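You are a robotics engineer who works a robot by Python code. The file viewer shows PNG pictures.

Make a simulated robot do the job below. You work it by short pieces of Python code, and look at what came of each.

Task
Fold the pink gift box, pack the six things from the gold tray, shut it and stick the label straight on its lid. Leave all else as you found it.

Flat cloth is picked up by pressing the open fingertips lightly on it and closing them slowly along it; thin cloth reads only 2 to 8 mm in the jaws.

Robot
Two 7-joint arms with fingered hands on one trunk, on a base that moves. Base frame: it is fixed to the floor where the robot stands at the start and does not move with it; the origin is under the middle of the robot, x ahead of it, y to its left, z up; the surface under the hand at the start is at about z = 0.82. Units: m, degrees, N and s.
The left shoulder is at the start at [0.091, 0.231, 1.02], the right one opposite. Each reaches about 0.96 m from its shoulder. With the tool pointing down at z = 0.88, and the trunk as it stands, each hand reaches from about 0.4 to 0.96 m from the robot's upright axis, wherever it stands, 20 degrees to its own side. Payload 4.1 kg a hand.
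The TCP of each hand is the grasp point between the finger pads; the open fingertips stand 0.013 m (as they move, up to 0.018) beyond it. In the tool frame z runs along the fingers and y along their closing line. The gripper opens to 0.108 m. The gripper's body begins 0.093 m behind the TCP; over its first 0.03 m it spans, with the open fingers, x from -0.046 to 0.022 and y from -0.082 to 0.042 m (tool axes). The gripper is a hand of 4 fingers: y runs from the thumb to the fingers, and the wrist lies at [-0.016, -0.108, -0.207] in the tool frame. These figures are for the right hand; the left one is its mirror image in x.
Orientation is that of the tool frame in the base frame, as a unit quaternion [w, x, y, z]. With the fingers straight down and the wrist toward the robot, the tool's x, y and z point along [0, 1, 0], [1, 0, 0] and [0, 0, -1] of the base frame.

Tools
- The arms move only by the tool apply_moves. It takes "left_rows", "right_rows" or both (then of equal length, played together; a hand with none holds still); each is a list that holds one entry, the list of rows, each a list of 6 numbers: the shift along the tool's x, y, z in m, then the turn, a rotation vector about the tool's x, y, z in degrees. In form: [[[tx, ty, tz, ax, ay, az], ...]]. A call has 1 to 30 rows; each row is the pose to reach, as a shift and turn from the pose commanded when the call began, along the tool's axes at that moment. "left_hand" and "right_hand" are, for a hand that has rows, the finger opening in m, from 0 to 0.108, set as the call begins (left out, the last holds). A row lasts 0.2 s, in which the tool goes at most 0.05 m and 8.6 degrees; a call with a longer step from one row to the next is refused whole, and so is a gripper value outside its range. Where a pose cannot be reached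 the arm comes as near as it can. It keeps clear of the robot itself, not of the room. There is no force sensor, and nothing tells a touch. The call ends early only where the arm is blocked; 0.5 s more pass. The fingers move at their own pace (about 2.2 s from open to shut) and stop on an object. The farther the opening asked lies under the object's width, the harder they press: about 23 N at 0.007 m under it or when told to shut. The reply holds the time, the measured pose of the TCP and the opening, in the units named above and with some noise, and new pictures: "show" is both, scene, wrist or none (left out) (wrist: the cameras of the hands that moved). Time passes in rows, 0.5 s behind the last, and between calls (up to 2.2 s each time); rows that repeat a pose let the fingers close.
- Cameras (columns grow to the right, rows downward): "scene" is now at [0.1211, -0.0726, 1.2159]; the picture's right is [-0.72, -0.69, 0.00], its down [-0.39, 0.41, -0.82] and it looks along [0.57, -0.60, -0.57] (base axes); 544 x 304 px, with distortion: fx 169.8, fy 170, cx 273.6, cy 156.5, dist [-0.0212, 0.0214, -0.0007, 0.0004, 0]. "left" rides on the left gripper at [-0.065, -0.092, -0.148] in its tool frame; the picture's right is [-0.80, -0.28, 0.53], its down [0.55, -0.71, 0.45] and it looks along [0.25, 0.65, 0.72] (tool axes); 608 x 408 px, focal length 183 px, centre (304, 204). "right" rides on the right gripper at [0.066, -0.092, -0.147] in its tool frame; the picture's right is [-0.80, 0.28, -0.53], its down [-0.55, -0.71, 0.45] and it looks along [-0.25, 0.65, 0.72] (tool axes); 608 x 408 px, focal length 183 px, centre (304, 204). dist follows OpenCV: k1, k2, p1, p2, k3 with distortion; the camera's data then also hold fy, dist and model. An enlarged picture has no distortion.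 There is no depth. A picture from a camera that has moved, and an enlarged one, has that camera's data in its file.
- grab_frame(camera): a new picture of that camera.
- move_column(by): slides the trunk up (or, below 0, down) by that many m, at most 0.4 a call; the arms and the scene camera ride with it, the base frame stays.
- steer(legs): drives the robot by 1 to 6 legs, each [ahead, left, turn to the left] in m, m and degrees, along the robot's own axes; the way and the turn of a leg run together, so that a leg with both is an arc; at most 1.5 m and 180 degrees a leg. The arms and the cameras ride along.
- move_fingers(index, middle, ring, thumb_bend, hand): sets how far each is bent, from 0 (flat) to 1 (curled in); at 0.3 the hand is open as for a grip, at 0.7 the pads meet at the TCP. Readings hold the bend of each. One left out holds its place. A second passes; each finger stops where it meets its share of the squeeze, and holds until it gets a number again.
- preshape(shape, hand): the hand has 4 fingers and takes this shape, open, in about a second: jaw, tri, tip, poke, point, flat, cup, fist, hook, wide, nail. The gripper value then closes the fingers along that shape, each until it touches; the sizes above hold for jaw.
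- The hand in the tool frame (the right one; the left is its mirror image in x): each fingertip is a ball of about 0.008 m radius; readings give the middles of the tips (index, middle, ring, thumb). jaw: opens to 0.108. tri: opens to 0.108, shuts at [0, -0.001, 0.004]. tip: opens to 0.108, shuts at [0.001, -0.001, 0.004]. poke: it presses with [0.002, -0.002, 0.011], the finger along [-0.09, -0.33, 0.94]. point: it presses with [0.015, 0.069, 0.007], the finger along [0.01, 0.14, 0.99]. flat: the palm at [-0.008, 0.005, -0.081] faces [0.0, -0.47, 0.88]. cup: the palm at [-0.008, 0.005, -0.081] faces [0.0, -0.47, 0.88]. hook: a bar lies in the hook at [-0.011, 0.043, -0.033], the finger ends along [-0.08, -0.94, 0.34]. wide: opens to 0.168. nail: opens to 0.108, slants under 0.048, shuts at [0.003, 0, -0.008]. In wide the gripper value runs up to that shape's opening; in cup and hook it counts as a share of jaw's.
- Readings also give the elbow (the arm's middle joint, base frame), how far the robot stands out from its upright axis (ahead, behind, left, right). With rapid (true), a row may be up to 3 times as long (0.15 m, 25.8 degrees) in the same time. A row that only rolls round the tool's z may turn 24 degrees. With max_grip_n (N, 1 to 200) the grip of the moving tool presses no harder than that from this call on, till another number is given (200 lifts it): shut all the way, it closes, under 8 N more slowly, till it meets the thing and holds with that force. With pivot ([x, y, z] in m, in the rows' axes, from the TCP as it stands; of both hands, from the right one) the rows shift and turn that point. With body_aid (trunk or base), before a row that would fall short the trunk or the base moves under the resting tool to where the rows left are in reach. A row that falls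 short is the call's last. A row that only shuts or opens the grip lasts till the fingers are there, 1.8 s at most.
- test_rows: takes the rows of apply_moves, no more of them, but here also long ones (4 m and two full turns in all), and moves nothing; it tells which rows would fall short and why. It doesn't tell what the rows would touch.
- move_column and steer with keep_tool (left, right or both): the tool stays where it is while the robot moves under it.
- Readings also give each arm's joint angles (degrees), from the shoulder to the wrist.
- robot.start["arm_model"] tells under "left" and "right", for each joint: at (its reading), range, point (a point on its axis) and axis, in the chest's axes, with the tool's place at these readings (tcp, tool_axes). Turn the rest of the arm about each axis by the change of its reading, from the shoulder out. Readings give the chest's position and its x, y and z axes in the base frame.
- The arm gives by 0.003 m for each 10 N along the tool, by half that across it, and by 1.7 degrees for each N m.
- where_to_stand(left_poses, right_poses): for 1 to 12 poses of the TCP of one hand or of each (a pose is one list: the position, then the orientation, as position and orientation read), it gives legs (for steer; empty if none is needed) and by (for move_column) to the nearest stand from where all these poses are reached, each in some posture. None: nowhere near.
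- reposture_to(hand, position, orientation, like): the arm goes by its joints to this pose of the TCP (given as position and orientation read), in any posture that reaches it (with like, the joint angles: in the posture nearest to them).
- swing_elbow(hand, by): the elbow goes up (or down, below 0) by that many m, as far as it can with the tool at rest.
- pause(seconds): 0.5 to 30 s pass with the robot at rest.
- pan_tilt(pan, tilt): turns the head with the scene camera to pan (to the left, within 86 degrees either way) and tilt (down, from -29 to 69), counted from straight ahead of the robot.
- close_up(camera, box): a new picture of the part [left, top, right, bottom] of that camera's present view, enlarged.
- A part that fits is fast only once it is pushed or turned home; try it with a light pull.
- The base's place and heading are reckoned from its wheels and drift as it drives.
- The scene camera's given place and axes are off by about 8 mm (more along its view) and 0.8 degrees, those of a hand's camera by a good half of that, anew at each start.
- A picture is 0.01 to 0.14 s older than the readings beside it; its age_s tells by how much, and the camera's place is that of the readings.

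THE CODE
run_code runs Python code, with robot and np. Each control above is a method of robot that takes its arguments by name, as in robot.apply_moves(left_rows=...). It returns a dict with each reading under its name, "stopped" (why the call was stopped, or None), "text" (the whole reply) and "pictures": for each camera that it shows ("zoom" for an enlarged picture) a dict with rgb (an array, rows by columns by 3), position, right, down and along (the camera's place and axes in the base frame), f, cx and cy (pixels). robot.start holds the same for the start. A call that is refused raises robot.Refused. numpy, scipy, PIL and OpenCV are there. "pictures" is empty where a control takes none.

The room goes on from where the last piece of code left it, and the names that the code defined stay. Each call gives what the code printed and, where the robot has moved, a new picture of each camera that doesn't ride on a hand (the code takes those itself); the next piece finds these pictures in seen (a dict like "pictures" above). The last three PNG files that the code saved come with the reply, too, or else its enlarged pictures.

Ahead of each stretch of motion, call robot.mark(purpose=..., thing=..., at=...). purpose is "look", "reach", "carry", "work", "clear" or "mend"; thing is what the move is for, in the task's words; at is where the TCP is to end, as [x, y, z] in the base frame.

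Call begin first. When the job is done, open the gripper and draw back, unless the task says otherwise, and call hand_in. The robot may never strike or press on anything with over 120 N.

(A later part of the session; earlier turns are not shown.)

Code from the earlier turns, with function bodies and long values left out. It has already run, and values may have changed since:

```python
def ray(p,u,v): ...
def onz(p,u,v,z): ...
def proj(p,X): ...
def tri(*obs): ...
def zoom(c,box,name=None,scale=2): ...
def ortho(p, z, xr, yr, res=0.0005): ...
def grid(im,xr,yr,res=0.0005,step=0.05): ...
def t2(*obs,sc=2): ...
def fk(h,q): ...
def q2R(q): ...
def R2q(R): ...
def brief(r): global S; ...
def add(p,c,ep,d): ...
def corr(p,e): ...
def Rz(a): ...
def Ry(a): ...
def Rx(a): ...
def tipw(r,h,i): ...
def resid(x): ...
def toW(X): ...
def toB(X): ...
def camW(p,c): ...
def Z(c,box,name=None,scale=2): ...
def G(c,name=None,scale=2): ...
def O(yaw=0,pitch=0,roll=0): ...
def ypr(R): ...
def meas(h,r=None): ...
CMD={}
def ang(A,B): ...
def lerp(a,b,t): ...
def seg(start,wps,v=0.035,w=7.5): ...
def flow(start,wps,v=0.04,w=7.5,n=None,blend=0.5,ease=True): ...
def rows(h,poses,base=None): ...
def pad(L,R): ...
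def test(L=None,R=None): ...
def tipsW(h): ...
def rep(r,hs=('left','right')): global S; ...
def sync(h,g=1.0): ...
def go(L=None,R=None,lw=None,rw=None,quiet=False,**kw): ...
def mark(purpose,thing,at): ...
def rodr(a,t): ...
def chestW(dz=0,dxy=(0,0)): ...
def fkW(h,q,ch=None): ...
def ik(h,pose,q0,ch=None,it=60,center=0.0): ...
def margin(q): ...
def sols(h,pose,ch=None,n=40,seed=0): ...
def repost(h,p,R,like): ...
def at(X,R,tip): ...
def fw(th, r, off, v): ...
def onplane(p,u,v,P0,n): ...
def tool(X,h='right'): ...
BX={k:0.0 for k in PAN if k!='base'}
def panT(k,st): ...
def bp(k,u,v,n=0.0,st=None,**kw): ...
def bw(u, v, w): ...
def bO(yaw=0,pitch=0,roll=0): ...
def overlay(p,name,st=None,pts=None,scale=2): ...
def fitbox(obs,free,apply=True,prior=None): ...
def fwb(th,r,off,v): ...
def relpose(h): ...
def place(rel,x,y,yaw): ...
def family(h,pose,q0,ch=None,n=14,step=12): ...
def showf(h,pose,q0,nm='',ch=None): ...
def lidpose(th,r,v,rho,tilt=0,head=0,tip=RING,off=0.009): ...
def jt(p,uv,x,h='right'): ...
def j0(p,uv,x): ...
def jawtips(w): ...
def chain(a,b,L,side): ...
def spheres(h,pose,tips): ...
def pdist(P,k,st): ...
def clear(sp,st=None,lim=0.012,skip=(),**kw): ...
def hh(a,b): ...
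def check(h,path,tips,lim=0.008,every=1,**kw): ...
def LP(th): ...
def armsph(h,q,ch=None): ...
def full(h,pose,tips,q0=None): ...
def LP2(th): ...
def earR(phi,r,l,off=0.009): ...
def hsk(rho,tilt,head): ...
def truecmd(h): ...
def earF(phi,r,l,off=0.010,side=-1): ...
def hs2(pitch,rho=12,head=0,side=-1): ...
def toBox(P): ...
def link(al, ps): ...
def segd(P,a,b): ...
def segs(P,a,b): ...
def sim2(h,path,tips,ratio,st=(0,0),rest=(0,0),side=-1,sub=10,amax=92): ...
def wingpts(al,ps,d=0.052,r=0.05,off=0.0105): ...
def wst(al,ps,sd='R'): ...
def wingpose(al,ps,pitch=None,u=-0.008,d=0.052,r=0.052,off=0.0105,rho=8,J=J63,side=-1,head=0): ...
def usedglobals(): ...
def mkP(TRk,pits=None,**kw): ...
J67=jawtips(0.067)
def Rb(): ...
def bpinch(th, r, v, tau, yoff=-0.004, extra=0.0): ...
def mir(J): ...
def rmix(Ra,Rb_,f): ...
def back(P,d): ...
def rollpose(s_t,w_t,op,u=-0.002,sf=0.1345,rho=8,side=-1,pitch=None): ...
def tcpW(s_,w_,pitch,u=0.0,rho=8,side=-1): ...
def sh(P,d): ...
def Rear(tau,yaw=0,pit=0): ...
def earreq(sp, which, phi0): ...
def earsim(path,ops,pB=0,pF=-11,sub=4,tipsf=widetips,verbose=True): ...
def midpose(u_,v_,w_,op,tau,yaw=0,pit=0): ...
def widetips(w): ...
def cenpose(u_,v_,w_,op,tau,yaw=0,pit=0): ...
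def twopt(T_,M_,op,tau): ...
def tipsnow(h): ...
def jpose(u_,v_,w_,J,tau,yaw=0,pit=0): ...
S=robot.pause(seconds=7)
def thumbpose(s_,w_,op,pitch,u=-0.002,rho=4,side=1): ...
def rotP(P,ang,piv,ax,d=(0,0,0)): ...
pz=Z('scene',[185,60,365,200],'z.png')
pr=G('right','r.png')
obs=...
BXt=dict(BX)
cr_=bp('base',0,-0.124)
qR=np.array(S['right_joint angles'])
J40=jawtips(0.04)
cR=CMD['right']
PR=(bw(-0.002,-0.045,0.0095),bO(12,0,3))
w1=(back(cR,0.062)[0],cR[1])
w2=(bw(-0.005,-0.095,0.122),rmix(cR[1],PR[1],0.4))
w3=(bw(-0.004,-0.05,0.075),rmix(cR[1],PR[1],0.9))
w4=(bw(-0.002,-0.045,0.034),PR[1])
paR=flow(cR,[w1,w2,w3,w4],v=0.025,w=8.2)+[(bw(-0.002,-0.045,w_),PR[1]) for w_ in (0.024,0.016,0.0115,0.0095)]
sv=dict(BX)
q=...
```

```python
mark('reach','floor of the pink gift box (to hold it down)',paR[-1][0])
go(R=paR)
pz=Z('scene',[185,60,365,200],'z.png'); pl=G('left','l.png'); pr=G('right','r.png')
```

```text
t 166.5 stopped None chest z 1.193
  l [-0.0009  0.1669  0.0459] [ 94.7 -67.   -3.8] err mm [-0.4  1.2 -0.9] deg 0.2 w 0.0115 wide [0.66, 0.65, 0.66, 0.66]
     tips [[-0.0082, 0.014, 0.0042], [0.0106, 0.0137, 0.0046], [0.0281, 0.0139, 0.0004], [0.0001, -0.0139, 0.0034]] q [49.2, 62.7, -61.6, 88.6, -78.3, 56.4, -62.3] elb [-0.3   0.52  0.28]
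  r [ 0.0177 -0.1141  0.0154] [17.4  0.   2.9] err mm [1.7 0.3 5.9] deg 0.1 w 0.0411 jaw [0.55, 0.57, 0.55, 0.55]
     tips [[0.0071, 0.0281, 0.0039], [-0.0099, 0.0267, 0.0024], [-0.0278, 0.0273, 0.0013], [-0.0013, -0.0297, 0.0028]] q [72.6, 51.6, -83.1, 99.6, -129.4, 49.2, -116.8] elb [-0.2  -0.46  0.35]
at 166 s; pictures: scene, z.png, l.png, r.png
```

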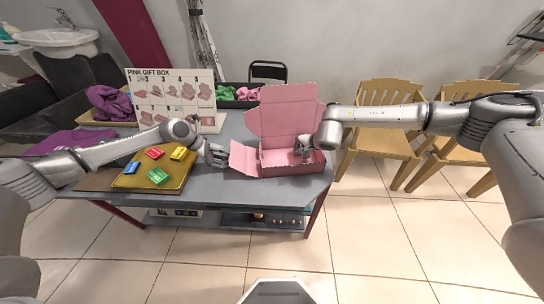

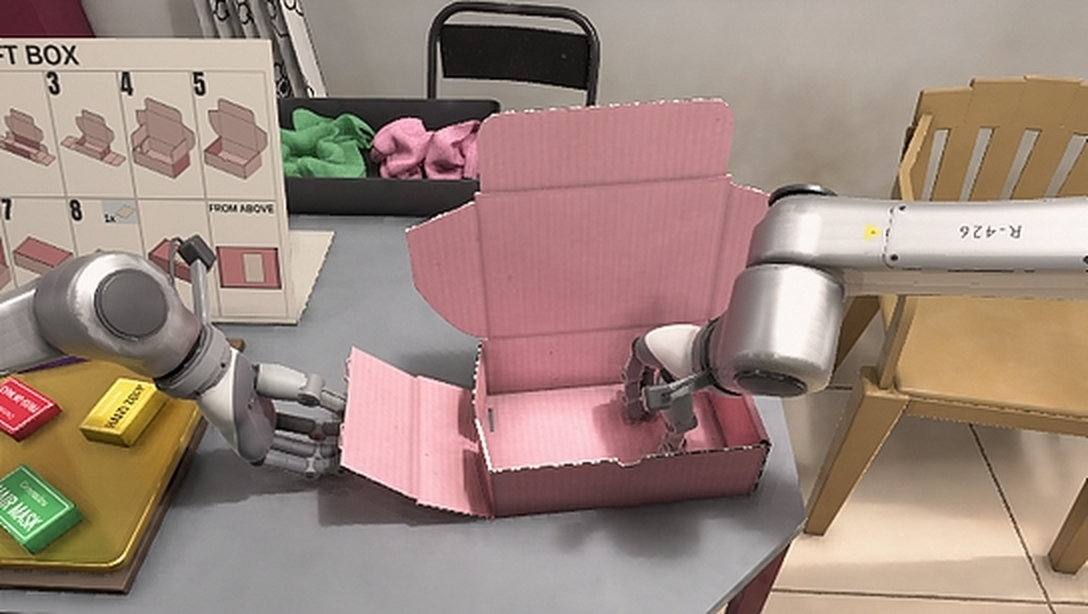

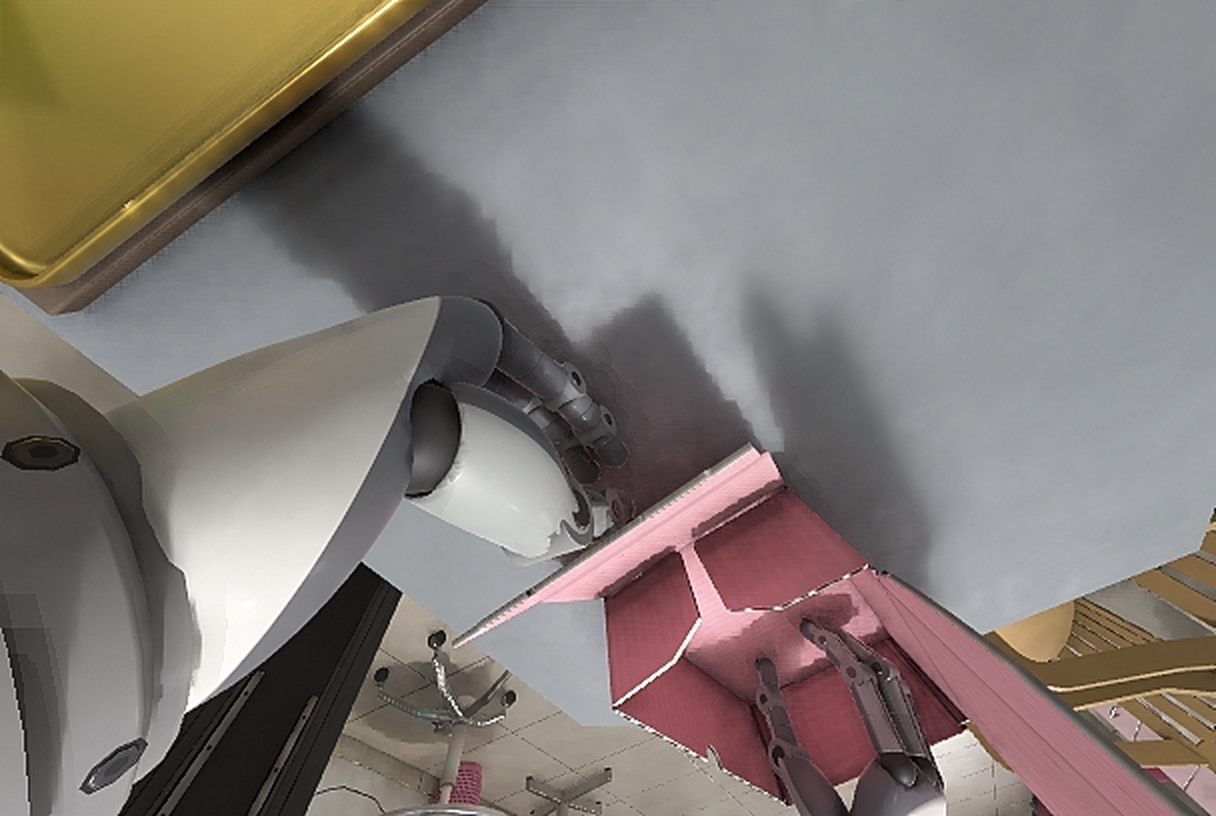

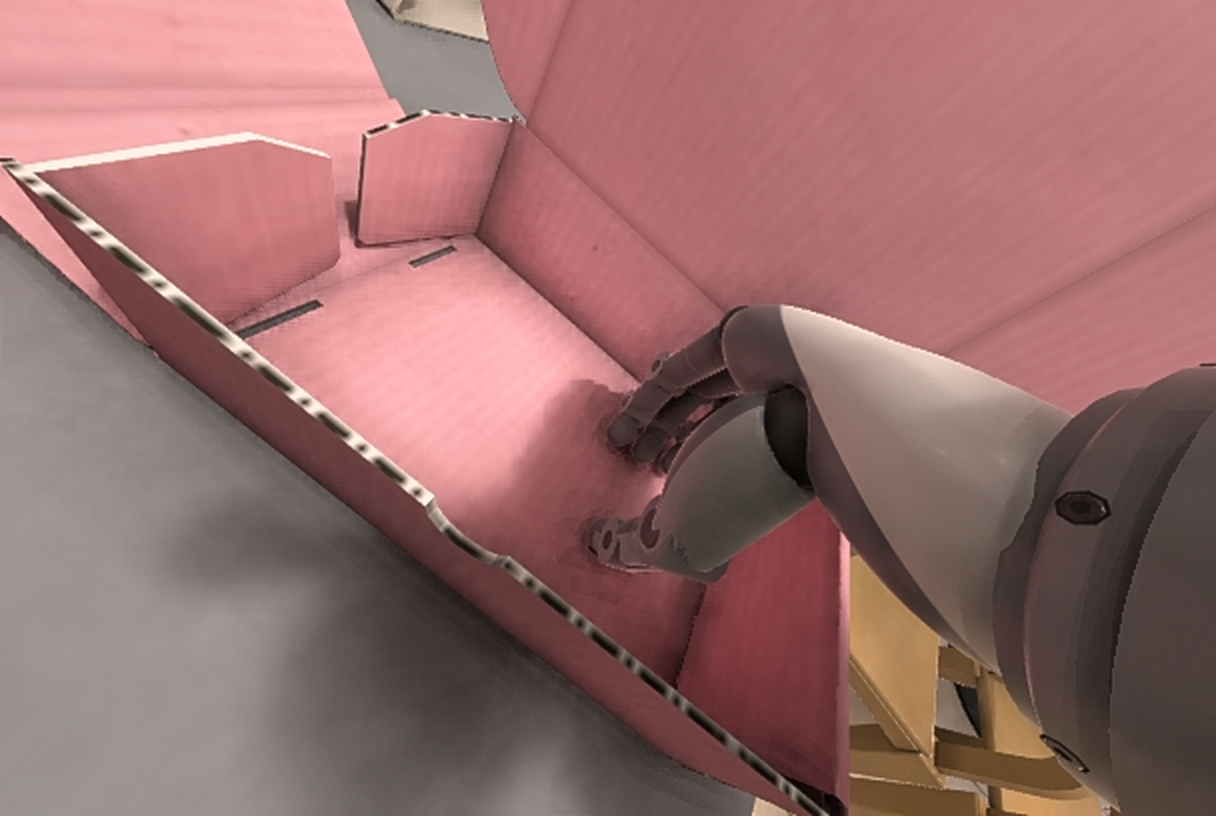

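```python
BX.update(sL=28,tL=5,iL=5)
obs=[(pz,'iL',-0.0736,0.2755,340,464),(pz,'iL',0.0736,0.2755,353,346),(pz,'F',-0.1525,0.121,492,472),(pz,'F',-0.1525,-0.121,769,447),(pz,'lid',0.308,0.113,475,194),(pz,'lid',0.308,-0.113,731,176),(pz,'B',0.153,0.121,480,340),(pz,'base',-0.0795,0.124,494,516),(pz,'base',-0.0795,-0.124,754,492),(pz,'sL',-0.0805,0.198,416,502),(pz,'sL',0.0805,0.198,417,376),
 (pl,'iL',-0.0736,0.2755,456,644),(pl,'iL',0.0736,0.2755,752,447),(pl,'F',-0.1525,0.121,614,708),(pl,'B',0.153,0.121,868,567),(pl,'base',0.0795,0.124,784,487),(pl,'base',-0.0795,0.124,605,599),(pl,'eFL',-0.135,0.196,700,618),(pl,'eBL',0.135,0.196,728,611),
 (pr,'F',-0.1525,0.121,5,162),(pr,'B',0.153,0.121,517,118),(pr,'base',0.0795,0.124,476,235),(pr,'base',-0.0795,0.124,158,355),(pr,'eFL',-0.135,0.196,330,157),(pr,'eBL',0.135,0.196,364,134),(pr,'eBL',0.085,0.196,358,244),(pr,'eFL',-0.085,0.196,338,262)]
r_fit=fitbox(obs,['F','B','lid','eFL','eBL','sL','tL','x','y','yaw'],apply=True)
print([np.round(toBox(x_),4) for x_ in tipsW('left')])
J67L=mir(J67)
A1=[(0.231,0.074,0.012,-68),(0.220,0.090,0.012,-69),(0.205,0.105,0.012,-70),(0.190,0.115,0.012,-70)]
A2=[(0.176,0.121,0.022,-71),(0.162,0.125,0.032,-72),(0.148,0.128,0.042,-73),(0.134,0.129,0.052,-72),(0.121,0.128,0.062,-69),(0.109,0.126,0.067,-64),(0.098,0.122,0.067,-59),(0.089,0.118,0.067,-54),(0.082,0.113,0.067,-48),(0.077,0.107,0.067,-42),(0.073,0.100,0.067,-36),(0.070,0.094,0.067,-31)]
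AA=A1+A2
PL=[thumbpose(s_,w_,op_,pt_,u=-0.002,rho=6) for s_,w_,op_,pt_ in AA]; JL=[mir(jawtips(a_[2])) for a_ in AA]
print(sim2('left',PL,JL,0.45,st=(BX['sL'],10),side=1))
spR,_,_=full('right',meas('right'),J40,np.array(S['right_joint angles']))
q=np.array(S['left_joint angles'])
for P,J,a_ in zip(PL,JL,AA):
    sp,q,err=full('left',P,J,q); print(a_,np.round(toBox(P[0]+P[1]@J[1]),3),np.round(q),round(err,4),hh(sp,spR),clear(sp,lim=0.02,skip=('sL','tL','iL','eFL','eBL')))
```

```text
{'F': np.float64(87.9), 'B': np.float64(84.7), 'lid': np.float64(-0.2), 'eFL': np.float64(82.9), 'eBL': np.float64(81.3), 'sL': np.float64(28.9), 'tL': np.float64(9.8), 'x': np.float64(0.0159), 'y': np.float64(-0.0722), 'yaw': np.float64(6.0)} res mm [1.3 1.2 1.  1.1 0.7 1.4 0.9 2.2 1.1 1.4 1.2 1.3 1.8 1.9 3.3 2.4 2.1 2.6 1.7 1.3 2.6 4.4 0.7 2.  1.7 1.2 0.9]
[array([0.0172, 0.2409, 0.0319]), array([-0.0016,  0.2409,  0.0308]), array([-0.0191,  0.2452,  0.0311]), array([0.007 , 0.231 , 0.0573])]
(37,8 t2 i0.86) (43,10 t2 i0.89) (52,10 t3 i0.70) (59,11 t3 i0.70) (66,12 t3 i0.69) (72,13 t3 i0.67) (78,14 t3 i0.67) (84,15 t3 i0.65) (90,14 t3 i0.63) (92,23 t3 i0.63) (92,37 t3 i0.63) (92,48 t3 i0.65) (92,57 t3 i0.66) (92,66 t3 i0.66) (92,74 t3 i0.66) (92,82 t3 i0.67)
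(np.float64(92.0), np.float64(81.75))
(0.231, 0.074, 0.012, -68) [-0.009  0.24   0.048] [ 49.  65. -61.  93. -80.  54. -59.] 0.0 t3/i3 244 
(0.22, 0.09, 0.012, -69) [-0.009  0.229  0.064] [ 50.  65. -60.  94. -79.  54. -57.] 0.0 t3/cam 230 
(0.205, 0.105, 0.012, -70) [-0.009  0.213  0.078] [ 51.  64. -60.  95. -79.  55. -55.] 0.0 t3/cam 213 
(0.19, 0.115, 0.012, -70) [-0.009  0.198  0.088] [ 53.  63. -60.  96. -80.  55. -53.] 0.0 t3/cam 198 
(0.176, 0.121, 0.022, -71) [-0.007  0.187  0.085] [ 54.  62. -60.  95. -80.  55. -52.] 0.0002 t3/cam 185 
(0.162, 0.125, 0.032, -72) [-0.006  0.176  0.079] [ 54.  60. -60.  95. -80.  54. -52.] 0.0002 t3/cam 172 
(0.148, 0.128, 0.042, -73) [-0.004  0.164  0.073] [ 54.  59. -61.  94. -81.  53. -51.] 0.0002 t3/cam 161 
(0.134, 0.129, 0.052, -72) [-0.002  0.154  0.065] [ 55.  57. -62.  94. -82.  54. -49.] 0.0002 t3/palm 148 
(0.121, 0.128, 0.062, -69) [-0.001  0.148  0.056] [ 58.  56. -64.  93. -85.  55. -45.] 0.0 t3/palm 135 
(0.109, 0.126, 0.067, -64) [-0.     0.144  0.052] [ 62.  54. -66.  93. -89.  58. -39.] 0.0 t3/palm 123 
(0.098, 0.122, 0.067, -59) [-0.     0.139  0.051] [ 66.  52. -68.  93. -92.  62. -34.] 0.0 t3/palm 112 
(0.089, 0.118, 0.067, -54) [-0.001  0.136  0.051] [ 69.  50. -71.  92. -94.  66. -30.] 0.0 t3/palm 103 
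(0.082, 0.113, 0.067, -48) [-0.001  0.136  0.051] [ 73.  47. -73.  91. -96.  71. -27.] 0.0 t3/palm 96 
(0.077, 0.107, 0.067, -42) [-0.002  0.137  0.051] [ 76.  44. -75.  90. -98.  76. -24.] 0.0 t3/palm 92 
(0.073, 0.1, 0.067, -36) [-0.003  0.139  0.051] [ 79.  41. -78.  88. -99.  81. -21.] 0.0 t3/palm 89 
(0.07, 0.094, 0.067, -31) [-0.003  0.14   0.051] [ 81.  39. -79.  86. -99.  85. -20.] 0.0 t3/palm 87
at 166 s; pictures: none, as the robot has not moved
```

```python
B1=[(0.229,0.068,0.02,-68),(0.222,0.081,0.03,-69),(0.213,0.093,0.04,-70),(0.202,0.104,0.05,-71),(0.190,0.113,0.06,-72),(0.177,0.120,0.067,-73),(0.163,0.125,0.067,-73),(0.149,0.128,0.067,-73),(0.136,0.129,0.067,-72),(0.128,0.129,0.067,-71)]
paL=[thumbpose(s_,w_,op_,pt_,u=0.0,rho=5) for s_,w_,op_,pt_ in B1]
print(sim2('left',paL,[mir(jawtips(a_[2])) for a_ in B1],0.45,st=(BX['sL'],10),side=1))
print([round(min(s_[1][2]-s_[2] for s_ in spheres('left',P,mir(jawtips(a_[2])))),3) for P,a_ in zip(paL,B1)])
t=test(L=paL)
if 'short' not in t['text']:
    mark('work','left side wall of the pink gift box',paL[-1][0])
    go(L=paL,lw=0.067)
    pz=Z('scene',[205,60,365,190],'z.png'); pl=G('left','l.png'); pr=G('right','r.png')
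```

```text
(36,8 t1 i0.98) (41,8 t2 i0.83) (47,8 t3 i0.65) (53,10 t3 i0.66) (59,10 t3 i0.68) (65,12 t3 i0.68) (71,14 t3 i0.68) (77,14 t3 i0.67) (83,15 t3 i0.66) (86,16 t3 i0.65)
(np.float64(86.14457051183385), np.float64(15.5))
[np.float64(0.02), np.float64(0.024), np.float64(0.028), np.float64(0.03), np.float64(0.03), np.float64(0.031), np.float64(0.036), np.float64(0.039), np.float64(0.041), np.float64(0.042)]
every row is in reach
left fingertips at the last pose, as now bent (base frame): [[0.577, -0.512, 0.898], [0.559, -0.511, 0.896], [0.541, -0.506, 0.896], [0.566, -0.519, 0.924]]
t 169.7 stopped None chest z 1.1928
  l [0.0077 0.0729 0.0919] [ 95.9 -71.1  -5.1] err mm [-0.5  1.   0.2] deg 0.2 w 0.0647 wide [0.45, 0.45, 0.45, 0.47]
     tips [[-0.0082, 0.04, 0.0041], [0.0103, 0.0402, 0.0043], [0.028, 0.0416, 0.0002], [0.0038, -0.0393, 0.0028]] q [55.4, 56.1, -62.1, 92.0, -82.7, 54.4, -49.1] elb [-0.26  0.48  0.29]
  r [ 0.0172 -0.1148  0.0158] [17.6  0.1  3. ] err mm [ 1.2 -0.4  6.3] deg 0.2 w 0.0384 jaw [0.55, 0.56, 0.55, 0.56]
     tips [[0.0099, 0.0269, 0.0038], [-0.0094, 0.027, 0.0041], [-0.0278, 0.0273, 0.0013], [-0.0022, -0.0274, 0.0031]] q [72.6, 51.6, -83.1, 99.7, -129.6, 49.3, -116.7] elb [-0.2  -0.46  0.35]
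at 170 s; pictures: scene, z.png, l.png, r.png
```

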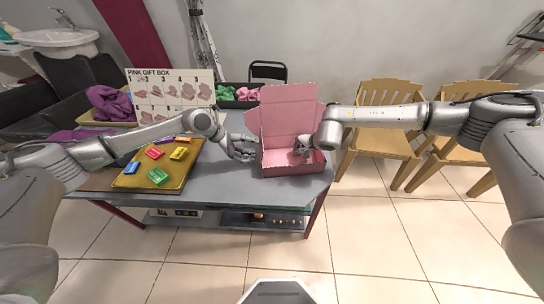

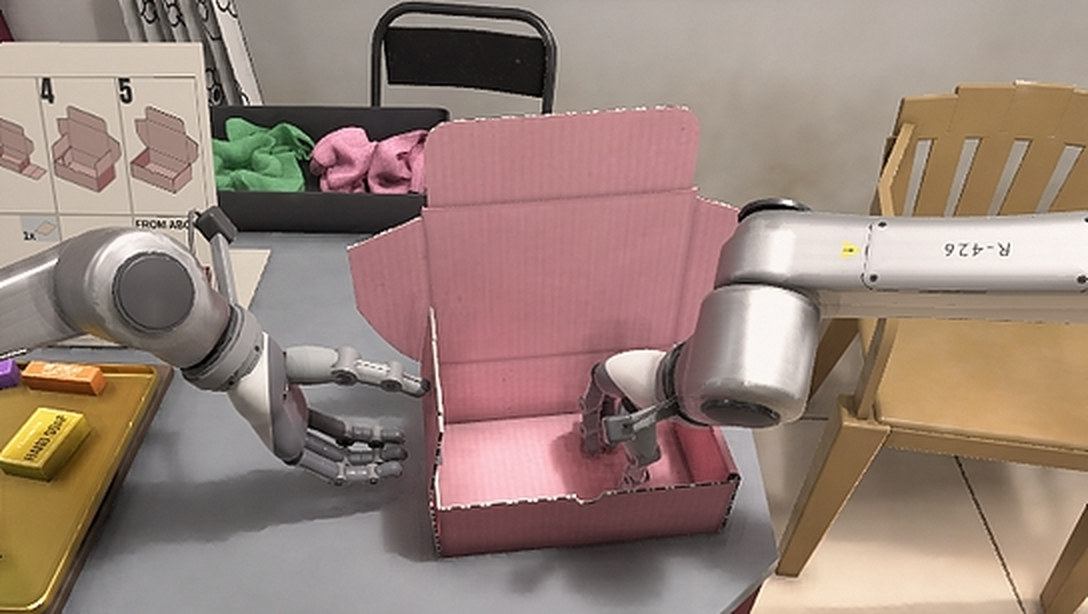

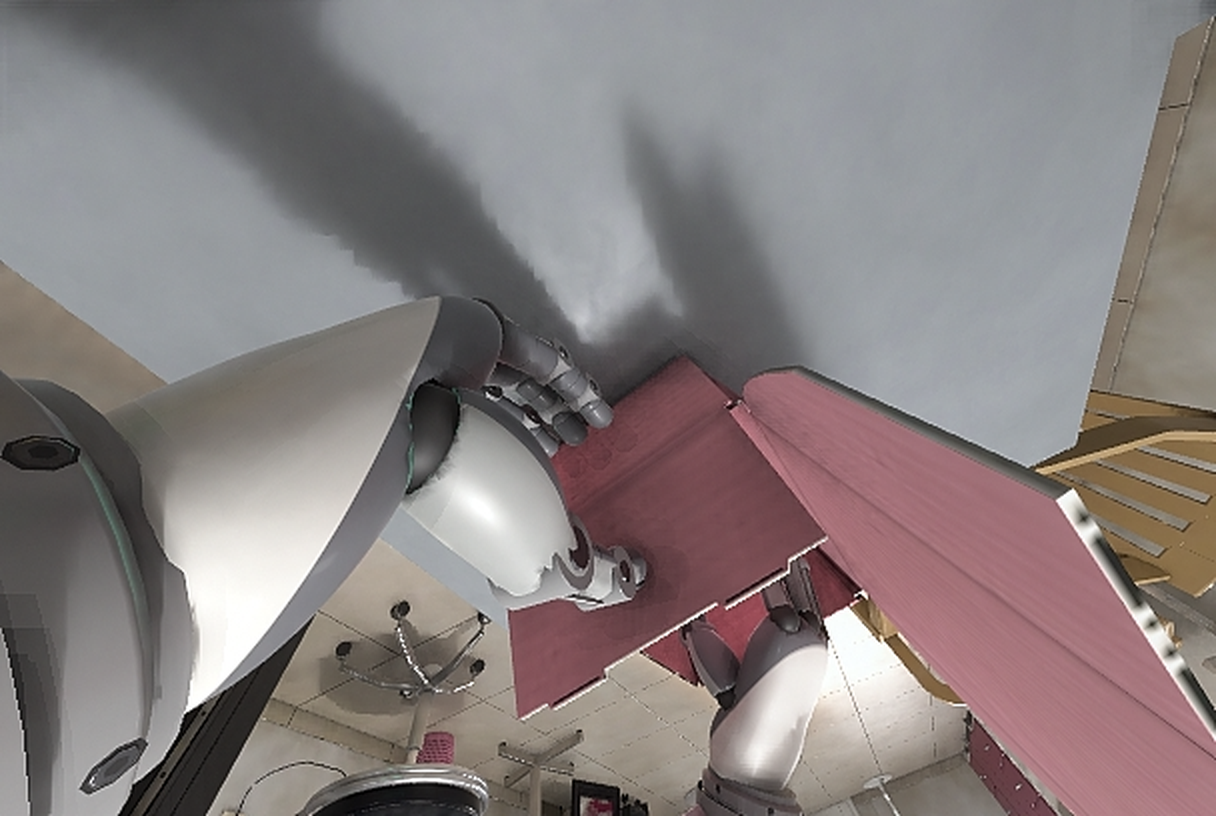

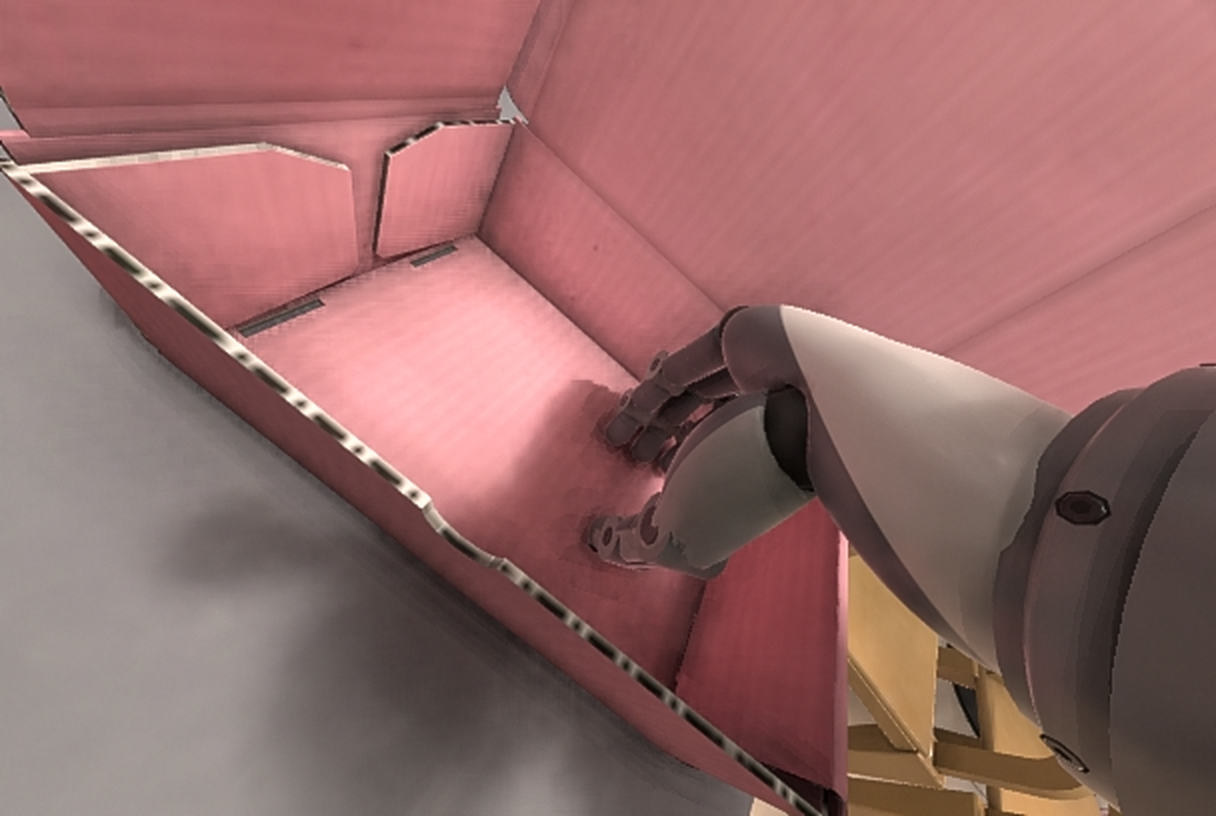

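```python
TH2=[(0.118,0.128),(0.108,0.126),(0.098,0.122),(0.089,0.118),(0.082,0.113),(0.077,0.107),(0.073,0.100),(0.070,0.094),(0.068,0.088),(0.0665,0.082),(0.066,0.076),(0.0665,0.070),(0.0675,0.064),(0.069,0.058)]
ops=[0.062]+[0.057]*13
pts_=[-69,-64,-57,-50,-43,-37,-31,-26,-22,-19,-17,-17,-18,-20]
paL=[thumbpose(s_,w_,op_,pt_,u=0.0,rho=7) for (s_,w_),op_,pt_ in zip(TH2,ops,pts_)]
JL=[mir(jawtips(o_)) for o_ in ops]
print(sim2('left',paL,JL,0.45,st=(86,15),side=1))
q=np.array(S['left_joint angles'])
for P,J in zip(paL,JL):
    sp,q,err=full('left',P,J,q); print(np.round(toBox(P[0]+P[1]@J[1]),3),np.round(q),round(err,4),hh(sp,spR),clear(sp,lim=0.025,skip=('sL','tL','iL','eFL','eBL')))
t=test(L=paL)
if 'short' not in t['text']:
    mark('work','left inner wall of the pink gift box',paL[-1][0])
    go(L=paL,lw=0.057)
    pz=Z('scene',[205,60,365,190],'z.png'); pl=G('left','l.png'); pr=G('right','r.png')
    print([np.round(toBox(x_),4) for x_ in tipsW('left')])
```

```text
(90,17 t3 i0.64) (92,24 t3 i0.63) (92,37 t3 i0.63) (92,48 t3 i0.65) (92,57 t3 i0.66) (92,66 t3 i0.66) (92,74 t3 i0.66) (92,82 t3 i0.67) (92,89 t3 i0.67) (92,95 t3 i0.68) (92,102 t3 i0.69) (92,108 t3 i0.69) (92,115 t3 i0.69) (87,123 t3 i0.78)
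(np.float64(87.0), np.float64(123.0))
[0.003 0.145 0.056] [ 58.  55. -63.  93. -86.  55. -45.] 0.0 t3/palm 132 
[0.001 0.139 0.061] [ 62.  54. -66.  94. -90.  58. -39.] 0.0 t3/palm 122 
[0.001 0.136 0.061] [ 67.  52. -69.  94. -94.  64. -32.] 0.0 t3/palm 112 
[0.    0.135 0.062] [ 72.  49. -72.  93. -96.  70. -27.] 0.0 t3/palm 103 
[-0.     0.134  0.063] [ 76.  45. -74.  91. -98.  76. -24.] 0.0 t3/palm 96 
[-0.001  0.134  0.062] [ 79.  42. -77.  89. -99.  81. -21.] 0.0 t3/palm 91 
[-0.002  0.134  0.062] [  81.   39.  -79.   87. -100.   85.  -19.] 0.0 t3/palm 88 
[-0.003  0.134  0.061] [  83.   36.  -81.   84. -100.   89.  -18.] 0.0 t2/palm 85 
[-0.003  0.134  0.06 ] [  84.   33.  -82.   82. -101.   92.  -18.] 0.0 t2/palm 82 
[-0.004  0.134  0.057] [  85.   31.  -84.   80. -101.   94.  -17.] 0.0 flange/cam 73 
[-0.004  0.135  0.053] [  85.   30.  -84.   79. -101.   95.  -17.] 0.0002 flange/cam 67 
[-0.004  0.135  0.047] [  85.   30.  -85.   79. -101.   94.  -17.] 0.0 flange/cam 64 
[-0.004  0.136  0.04 ] [  84.   30.  -85.   79. -102.   93.  -17.] 0.0001 flange/cam 64 
[-0.003  0.136  0.032] [  83.   31.  -84.   80. -102.   91.  -17.] 0.0002 flange/cam 66 base~m8(in)24 table~m8 24
every row is in reach
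left fingertips at the last pose, as now bent (base frame): [[0.575, -0.515, 0.852], [0.557, -0.514, 0.85], [0.539, -0.511, 0.851], [0.555, -0.59, 0.88]]
t 173.0 stopped None chest z 1.1941
  l [0.0102 0.0351 0.0524] [ 95.9 -19.8  -7. ] err mm [0.7 3.6 3.4] deg 0.2 w 0.0442 wide [0.55, 0.55, 0.57, 0.52]
     tips [[-0.0077, 0.0276, 0.0036], [0.0101, 0.0266, 0.004], [0.0283, 0.0265, 0.0005], [0.0026, -0.0347, 0.0035]] q [82.9, 31.9, -84.6, 80.4, -102.3, 90.9, -17.4] elb [-0.14  0.3   0.37]
  r [ 0.0176 -0.1153  0.0158] [17.3  0.5  3. ] err mm [ 1.5 -0.9  6.3] deg 0.5 w 0.0398 jaw [0.55, 0.55, 0.55, 0.55]
     tips [[0.0099, 0.0269, 0.0038], [-0.0094, 0.027, 0.0041], [-0.0278, 0.0273, 0.0013], [-0.0022, -0.0274, 0.0031]] q [72.4, 51.6, -83.0, 99.9, -130.4, 49.5, -116.0] elb [-0.2  -0.46  0.35]
[array([0.0147, 0.1321, 0.0407]), array([-0.003 ,  0.1311,  0.0385]), array([-0.0214,  0.1322,  0.0396]), array([0.0018, 0.0735, 0.0605])]
at 173 s; pictures: scene, z.png, l.png, r.png
```

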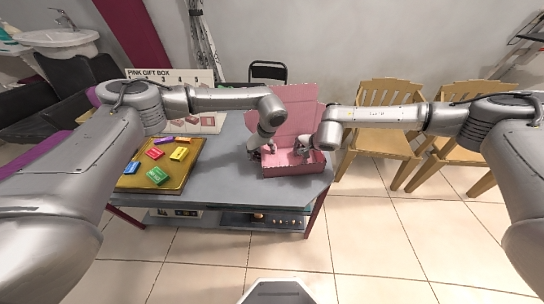

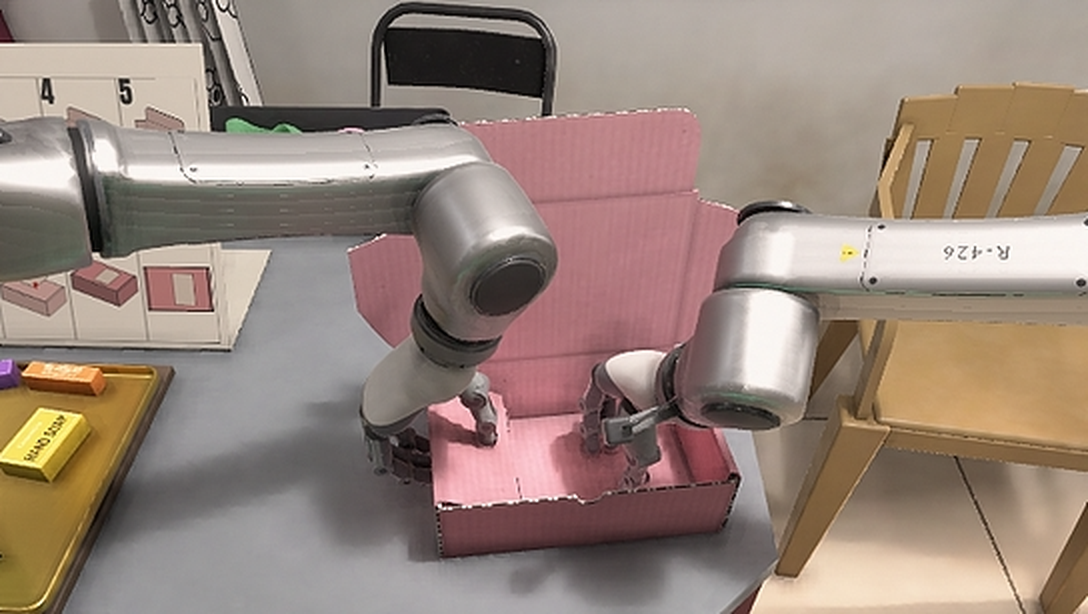

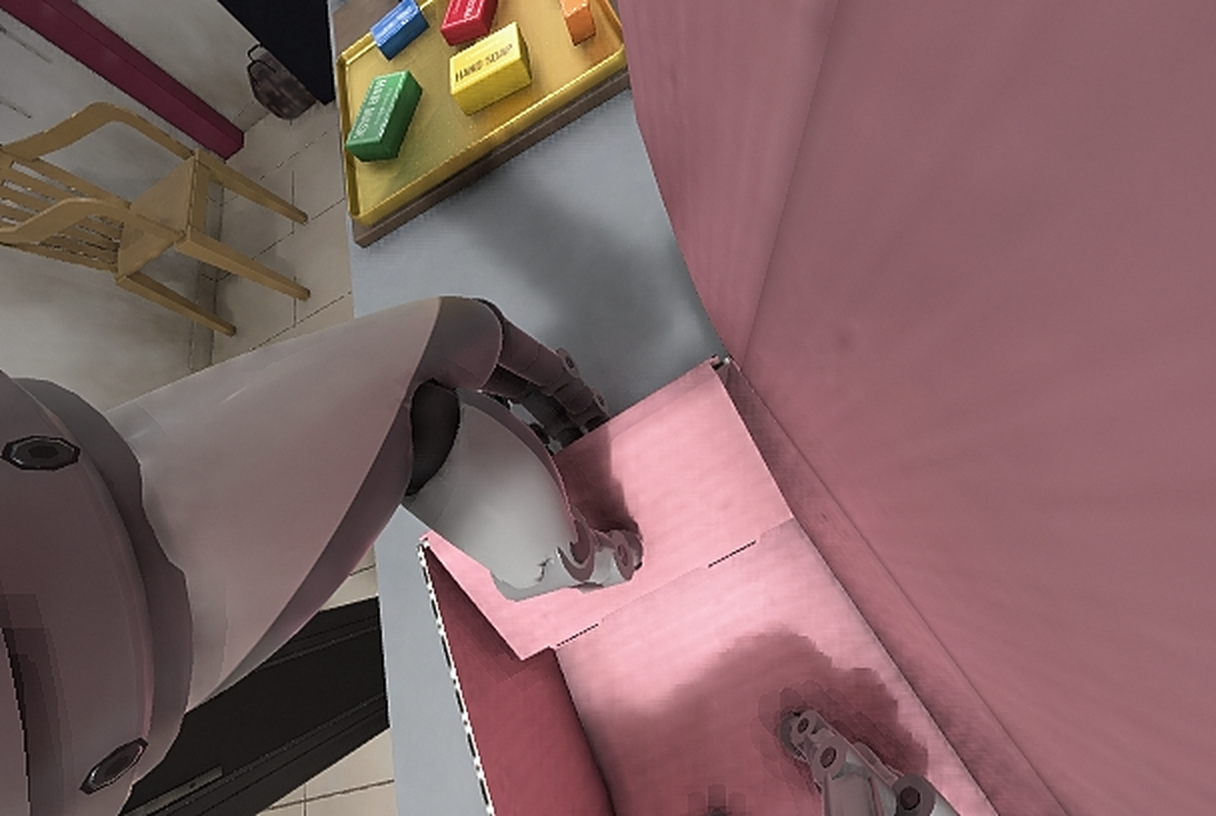

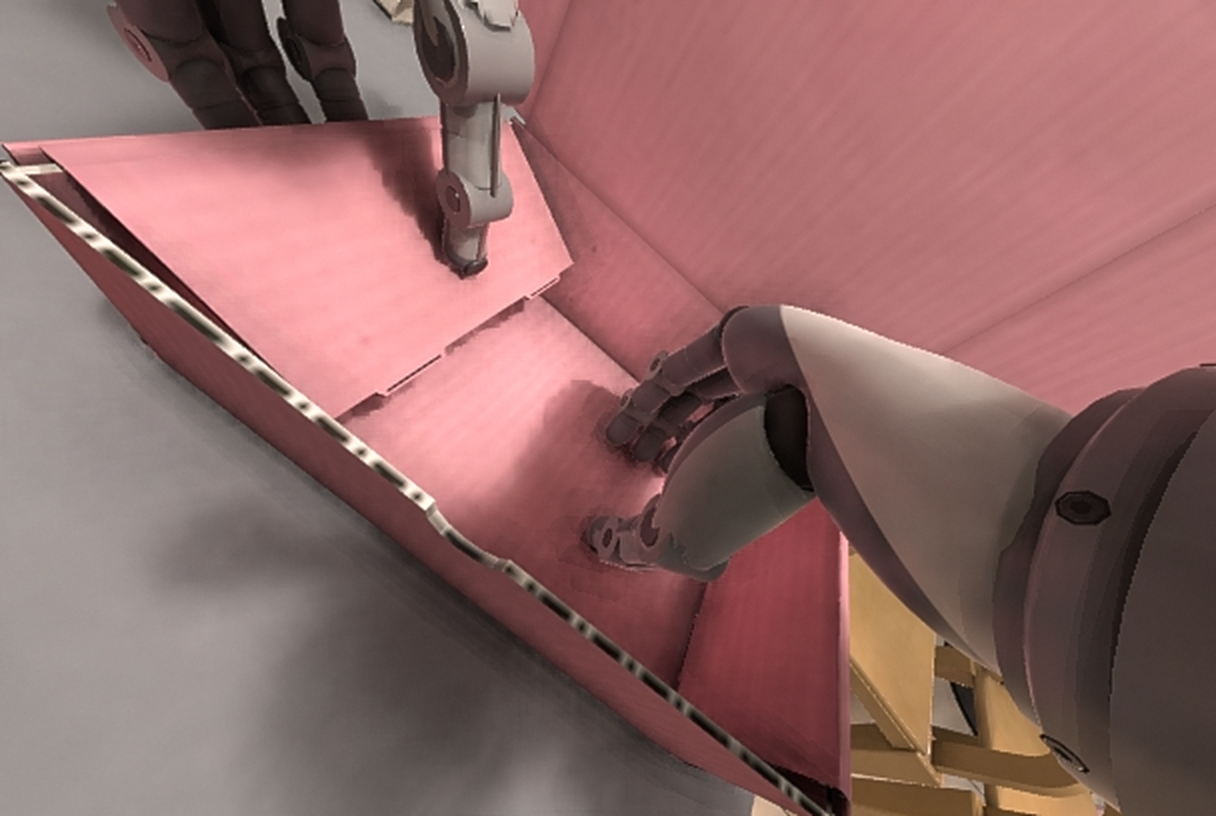

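```python
paL=[tcpW(s_,w_,pt_,0.0,7,1) for s_,w_,pt_ in ((0.112,0.046,-17),(0.118,0.042,-14),(0.123,0.039,-11),(0.126,0.037,-9),(0.1275,0.036,-8),(0.1275,0.0355,-8),(0.1275,0.035,-8),(0.1275,0.035,-8))]
sp,q,err=full('left',paL[-1],mir(jawtips(0.01)),np.array(S['left_joint angles'])); print(np.round(q),hh(sp,spR),clear(sp,lim=0.025,skip=('sL','tL','iL','eFL','eBL')))
t=test(L=paL)
if 'short' not in t['text']:
    mark('work','left inner wall of the pink gift box',paL[-1][0])
    go(L=paL,lw=0.0,max_grip_n=200)
    pz=Z('scene',[205,60,365,190],'z.png'); pl=G('left','l.png'); pr=G('right','r.png')
    print([np.round(toBox(x_),4) for x_ in tipsW('left')])
```

```text
[  85.   26.  -89.   75. -103.   98.  -16.] w0/cam 48 base~m8(in)22 table~m8 20
every row is in reach
left fingertips at the last pose, as now bent (base frame): [[0.57, -0.502, 0.848], [0.552, -0.501, 0.846], [0.534, -0.501, 0.847], [0.554, -0.562, 0.856]]
t 175.1 stopped None chest z 1.1928
  l [0.0034 0.0496 0.0374] [96.1 -8.2 -7. ] err mm [ 0.7 -5.   2.4] deg 0.3 w 0.023 wide [0.7, 0.69, 0.61, 0.57]
     tips [[-0.0087, 0.01, 0.0022], [0.0096, 0.0113, 0.0019], [0.0279, 0.0215, 0.0], [0.0004, -0.0242, 0.0015]] q [84.6, 27.1, -89.3, 76.3, -103.2, 98.2, -15.8] elb [-0.14  0.27  0.37]
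  r [ 0.0175 -0.1151  0.016 ] [17.6  0.5  3.1] err mm [ 1.4 -0.7  6.5] deg 0.5 w 0.0404 jaw [0.55, 0.54, 0.55, 0.56]
     tips [[0.0099, 0.0269, 0.0038], [-0.0096, 0.0303, 0.0039], [-0.0278, 0.0273, 0.0013], [-0.0022, -0.0274, 0.0031]] q [72.5, 51.5, -83.0, 99.8, -130.1, 49.3, -116.3] elb [-0.2  -0.46  0.35]
[array([0.0092, 0.1321, 0.0349]), array([-0.009 ,  0.1334,  0.0328]), array([-0.0272,  0.1437,  0.031 ]), array([-0.0004,  0.0983,  0.0393])]
at 175 s; pictures: scene, z.png, l.png, r.png
```

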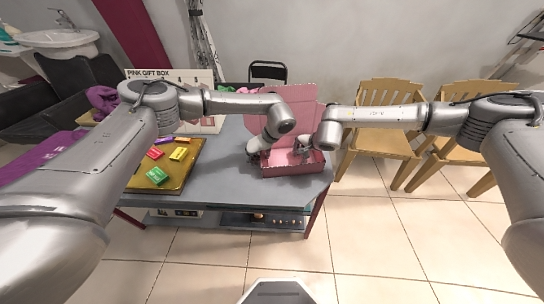

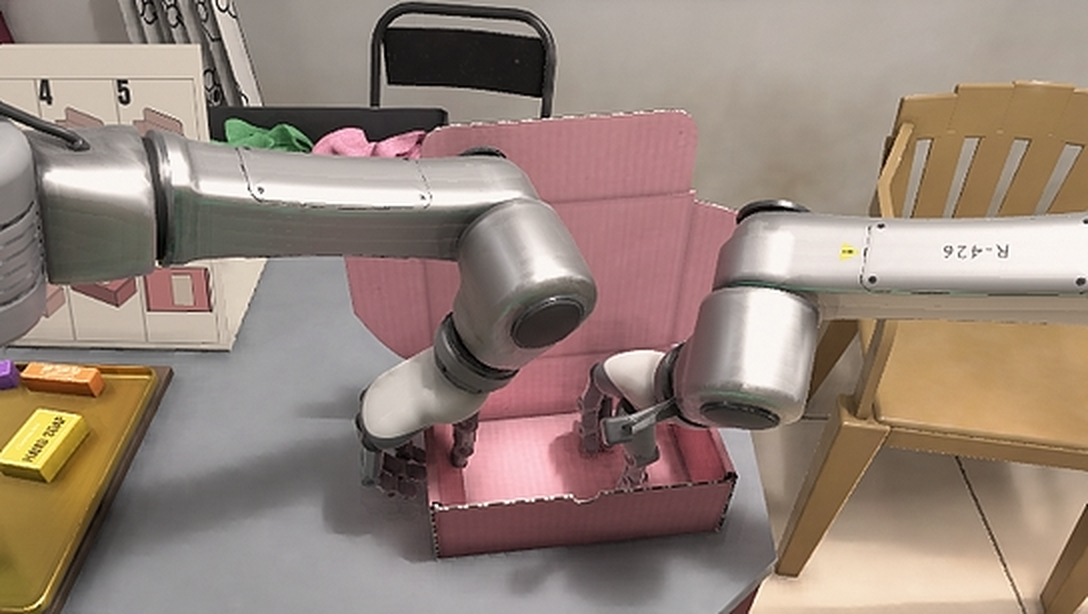

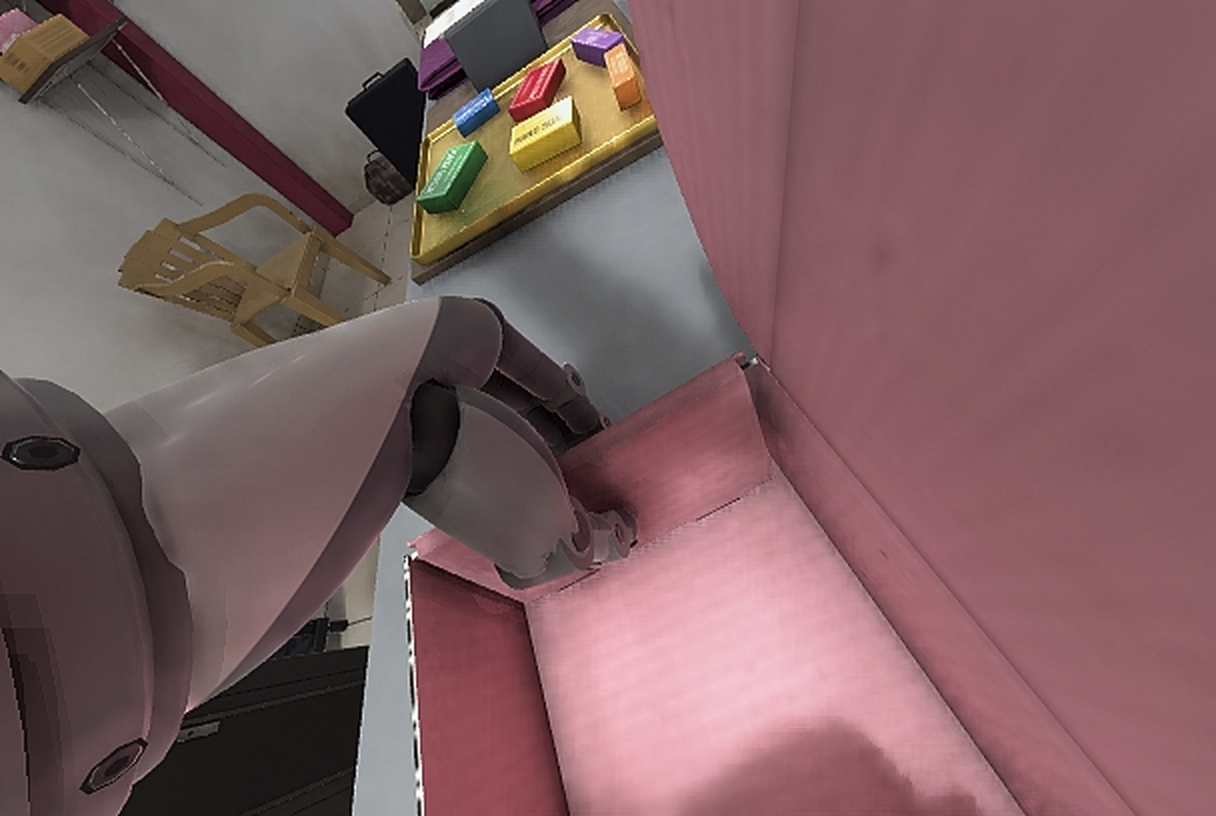

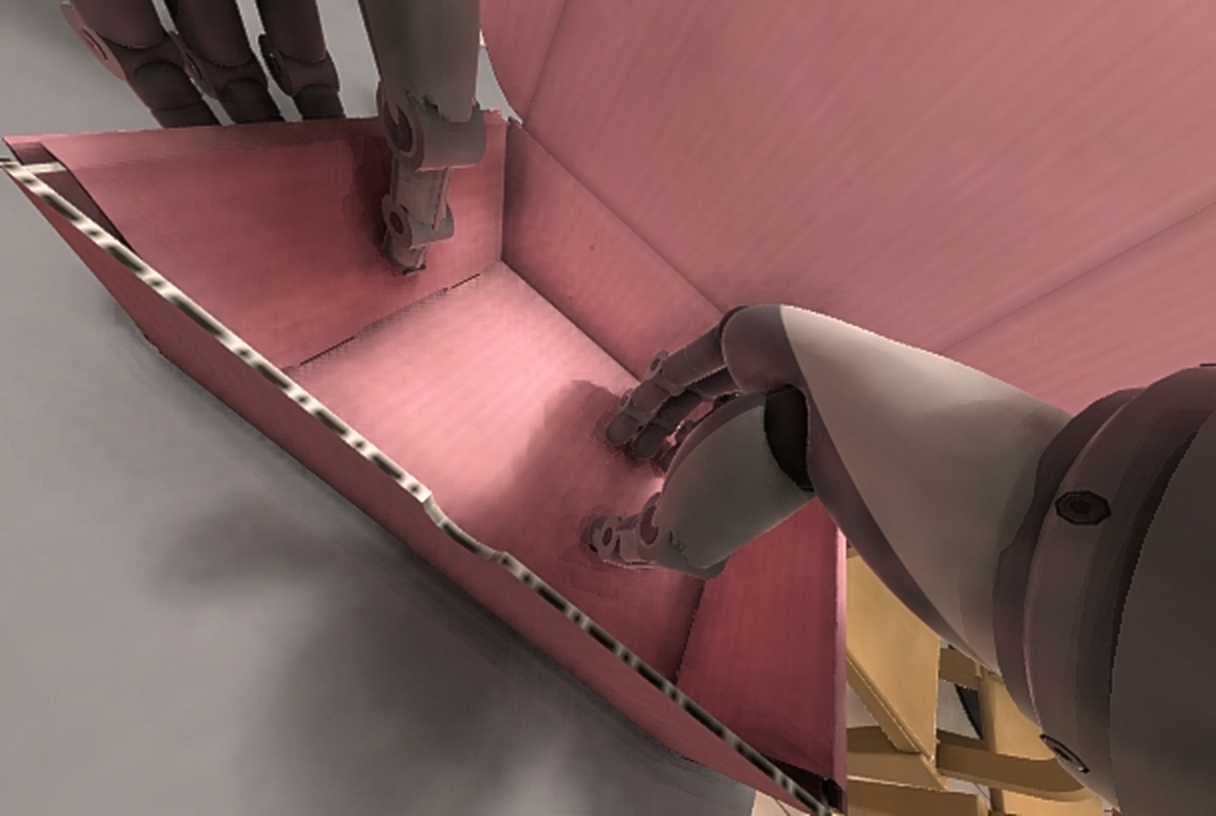

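```python
print(tipsnow('left'))
z1=Z('right',[100,60,280,200],'z1.png'); z2=Z('left',[230,160,410,320],'z2.png')
```

```text
[[-0.0079  0.0105  0.0015]
 [ 0.0094  0.0116  0.0023]
 [ 0.028   0.0203 -0.0002]
 [ 0.0007 -0.0233  0.0022]]
at 175 s; pictures: scene, z1.png, z2.png
```

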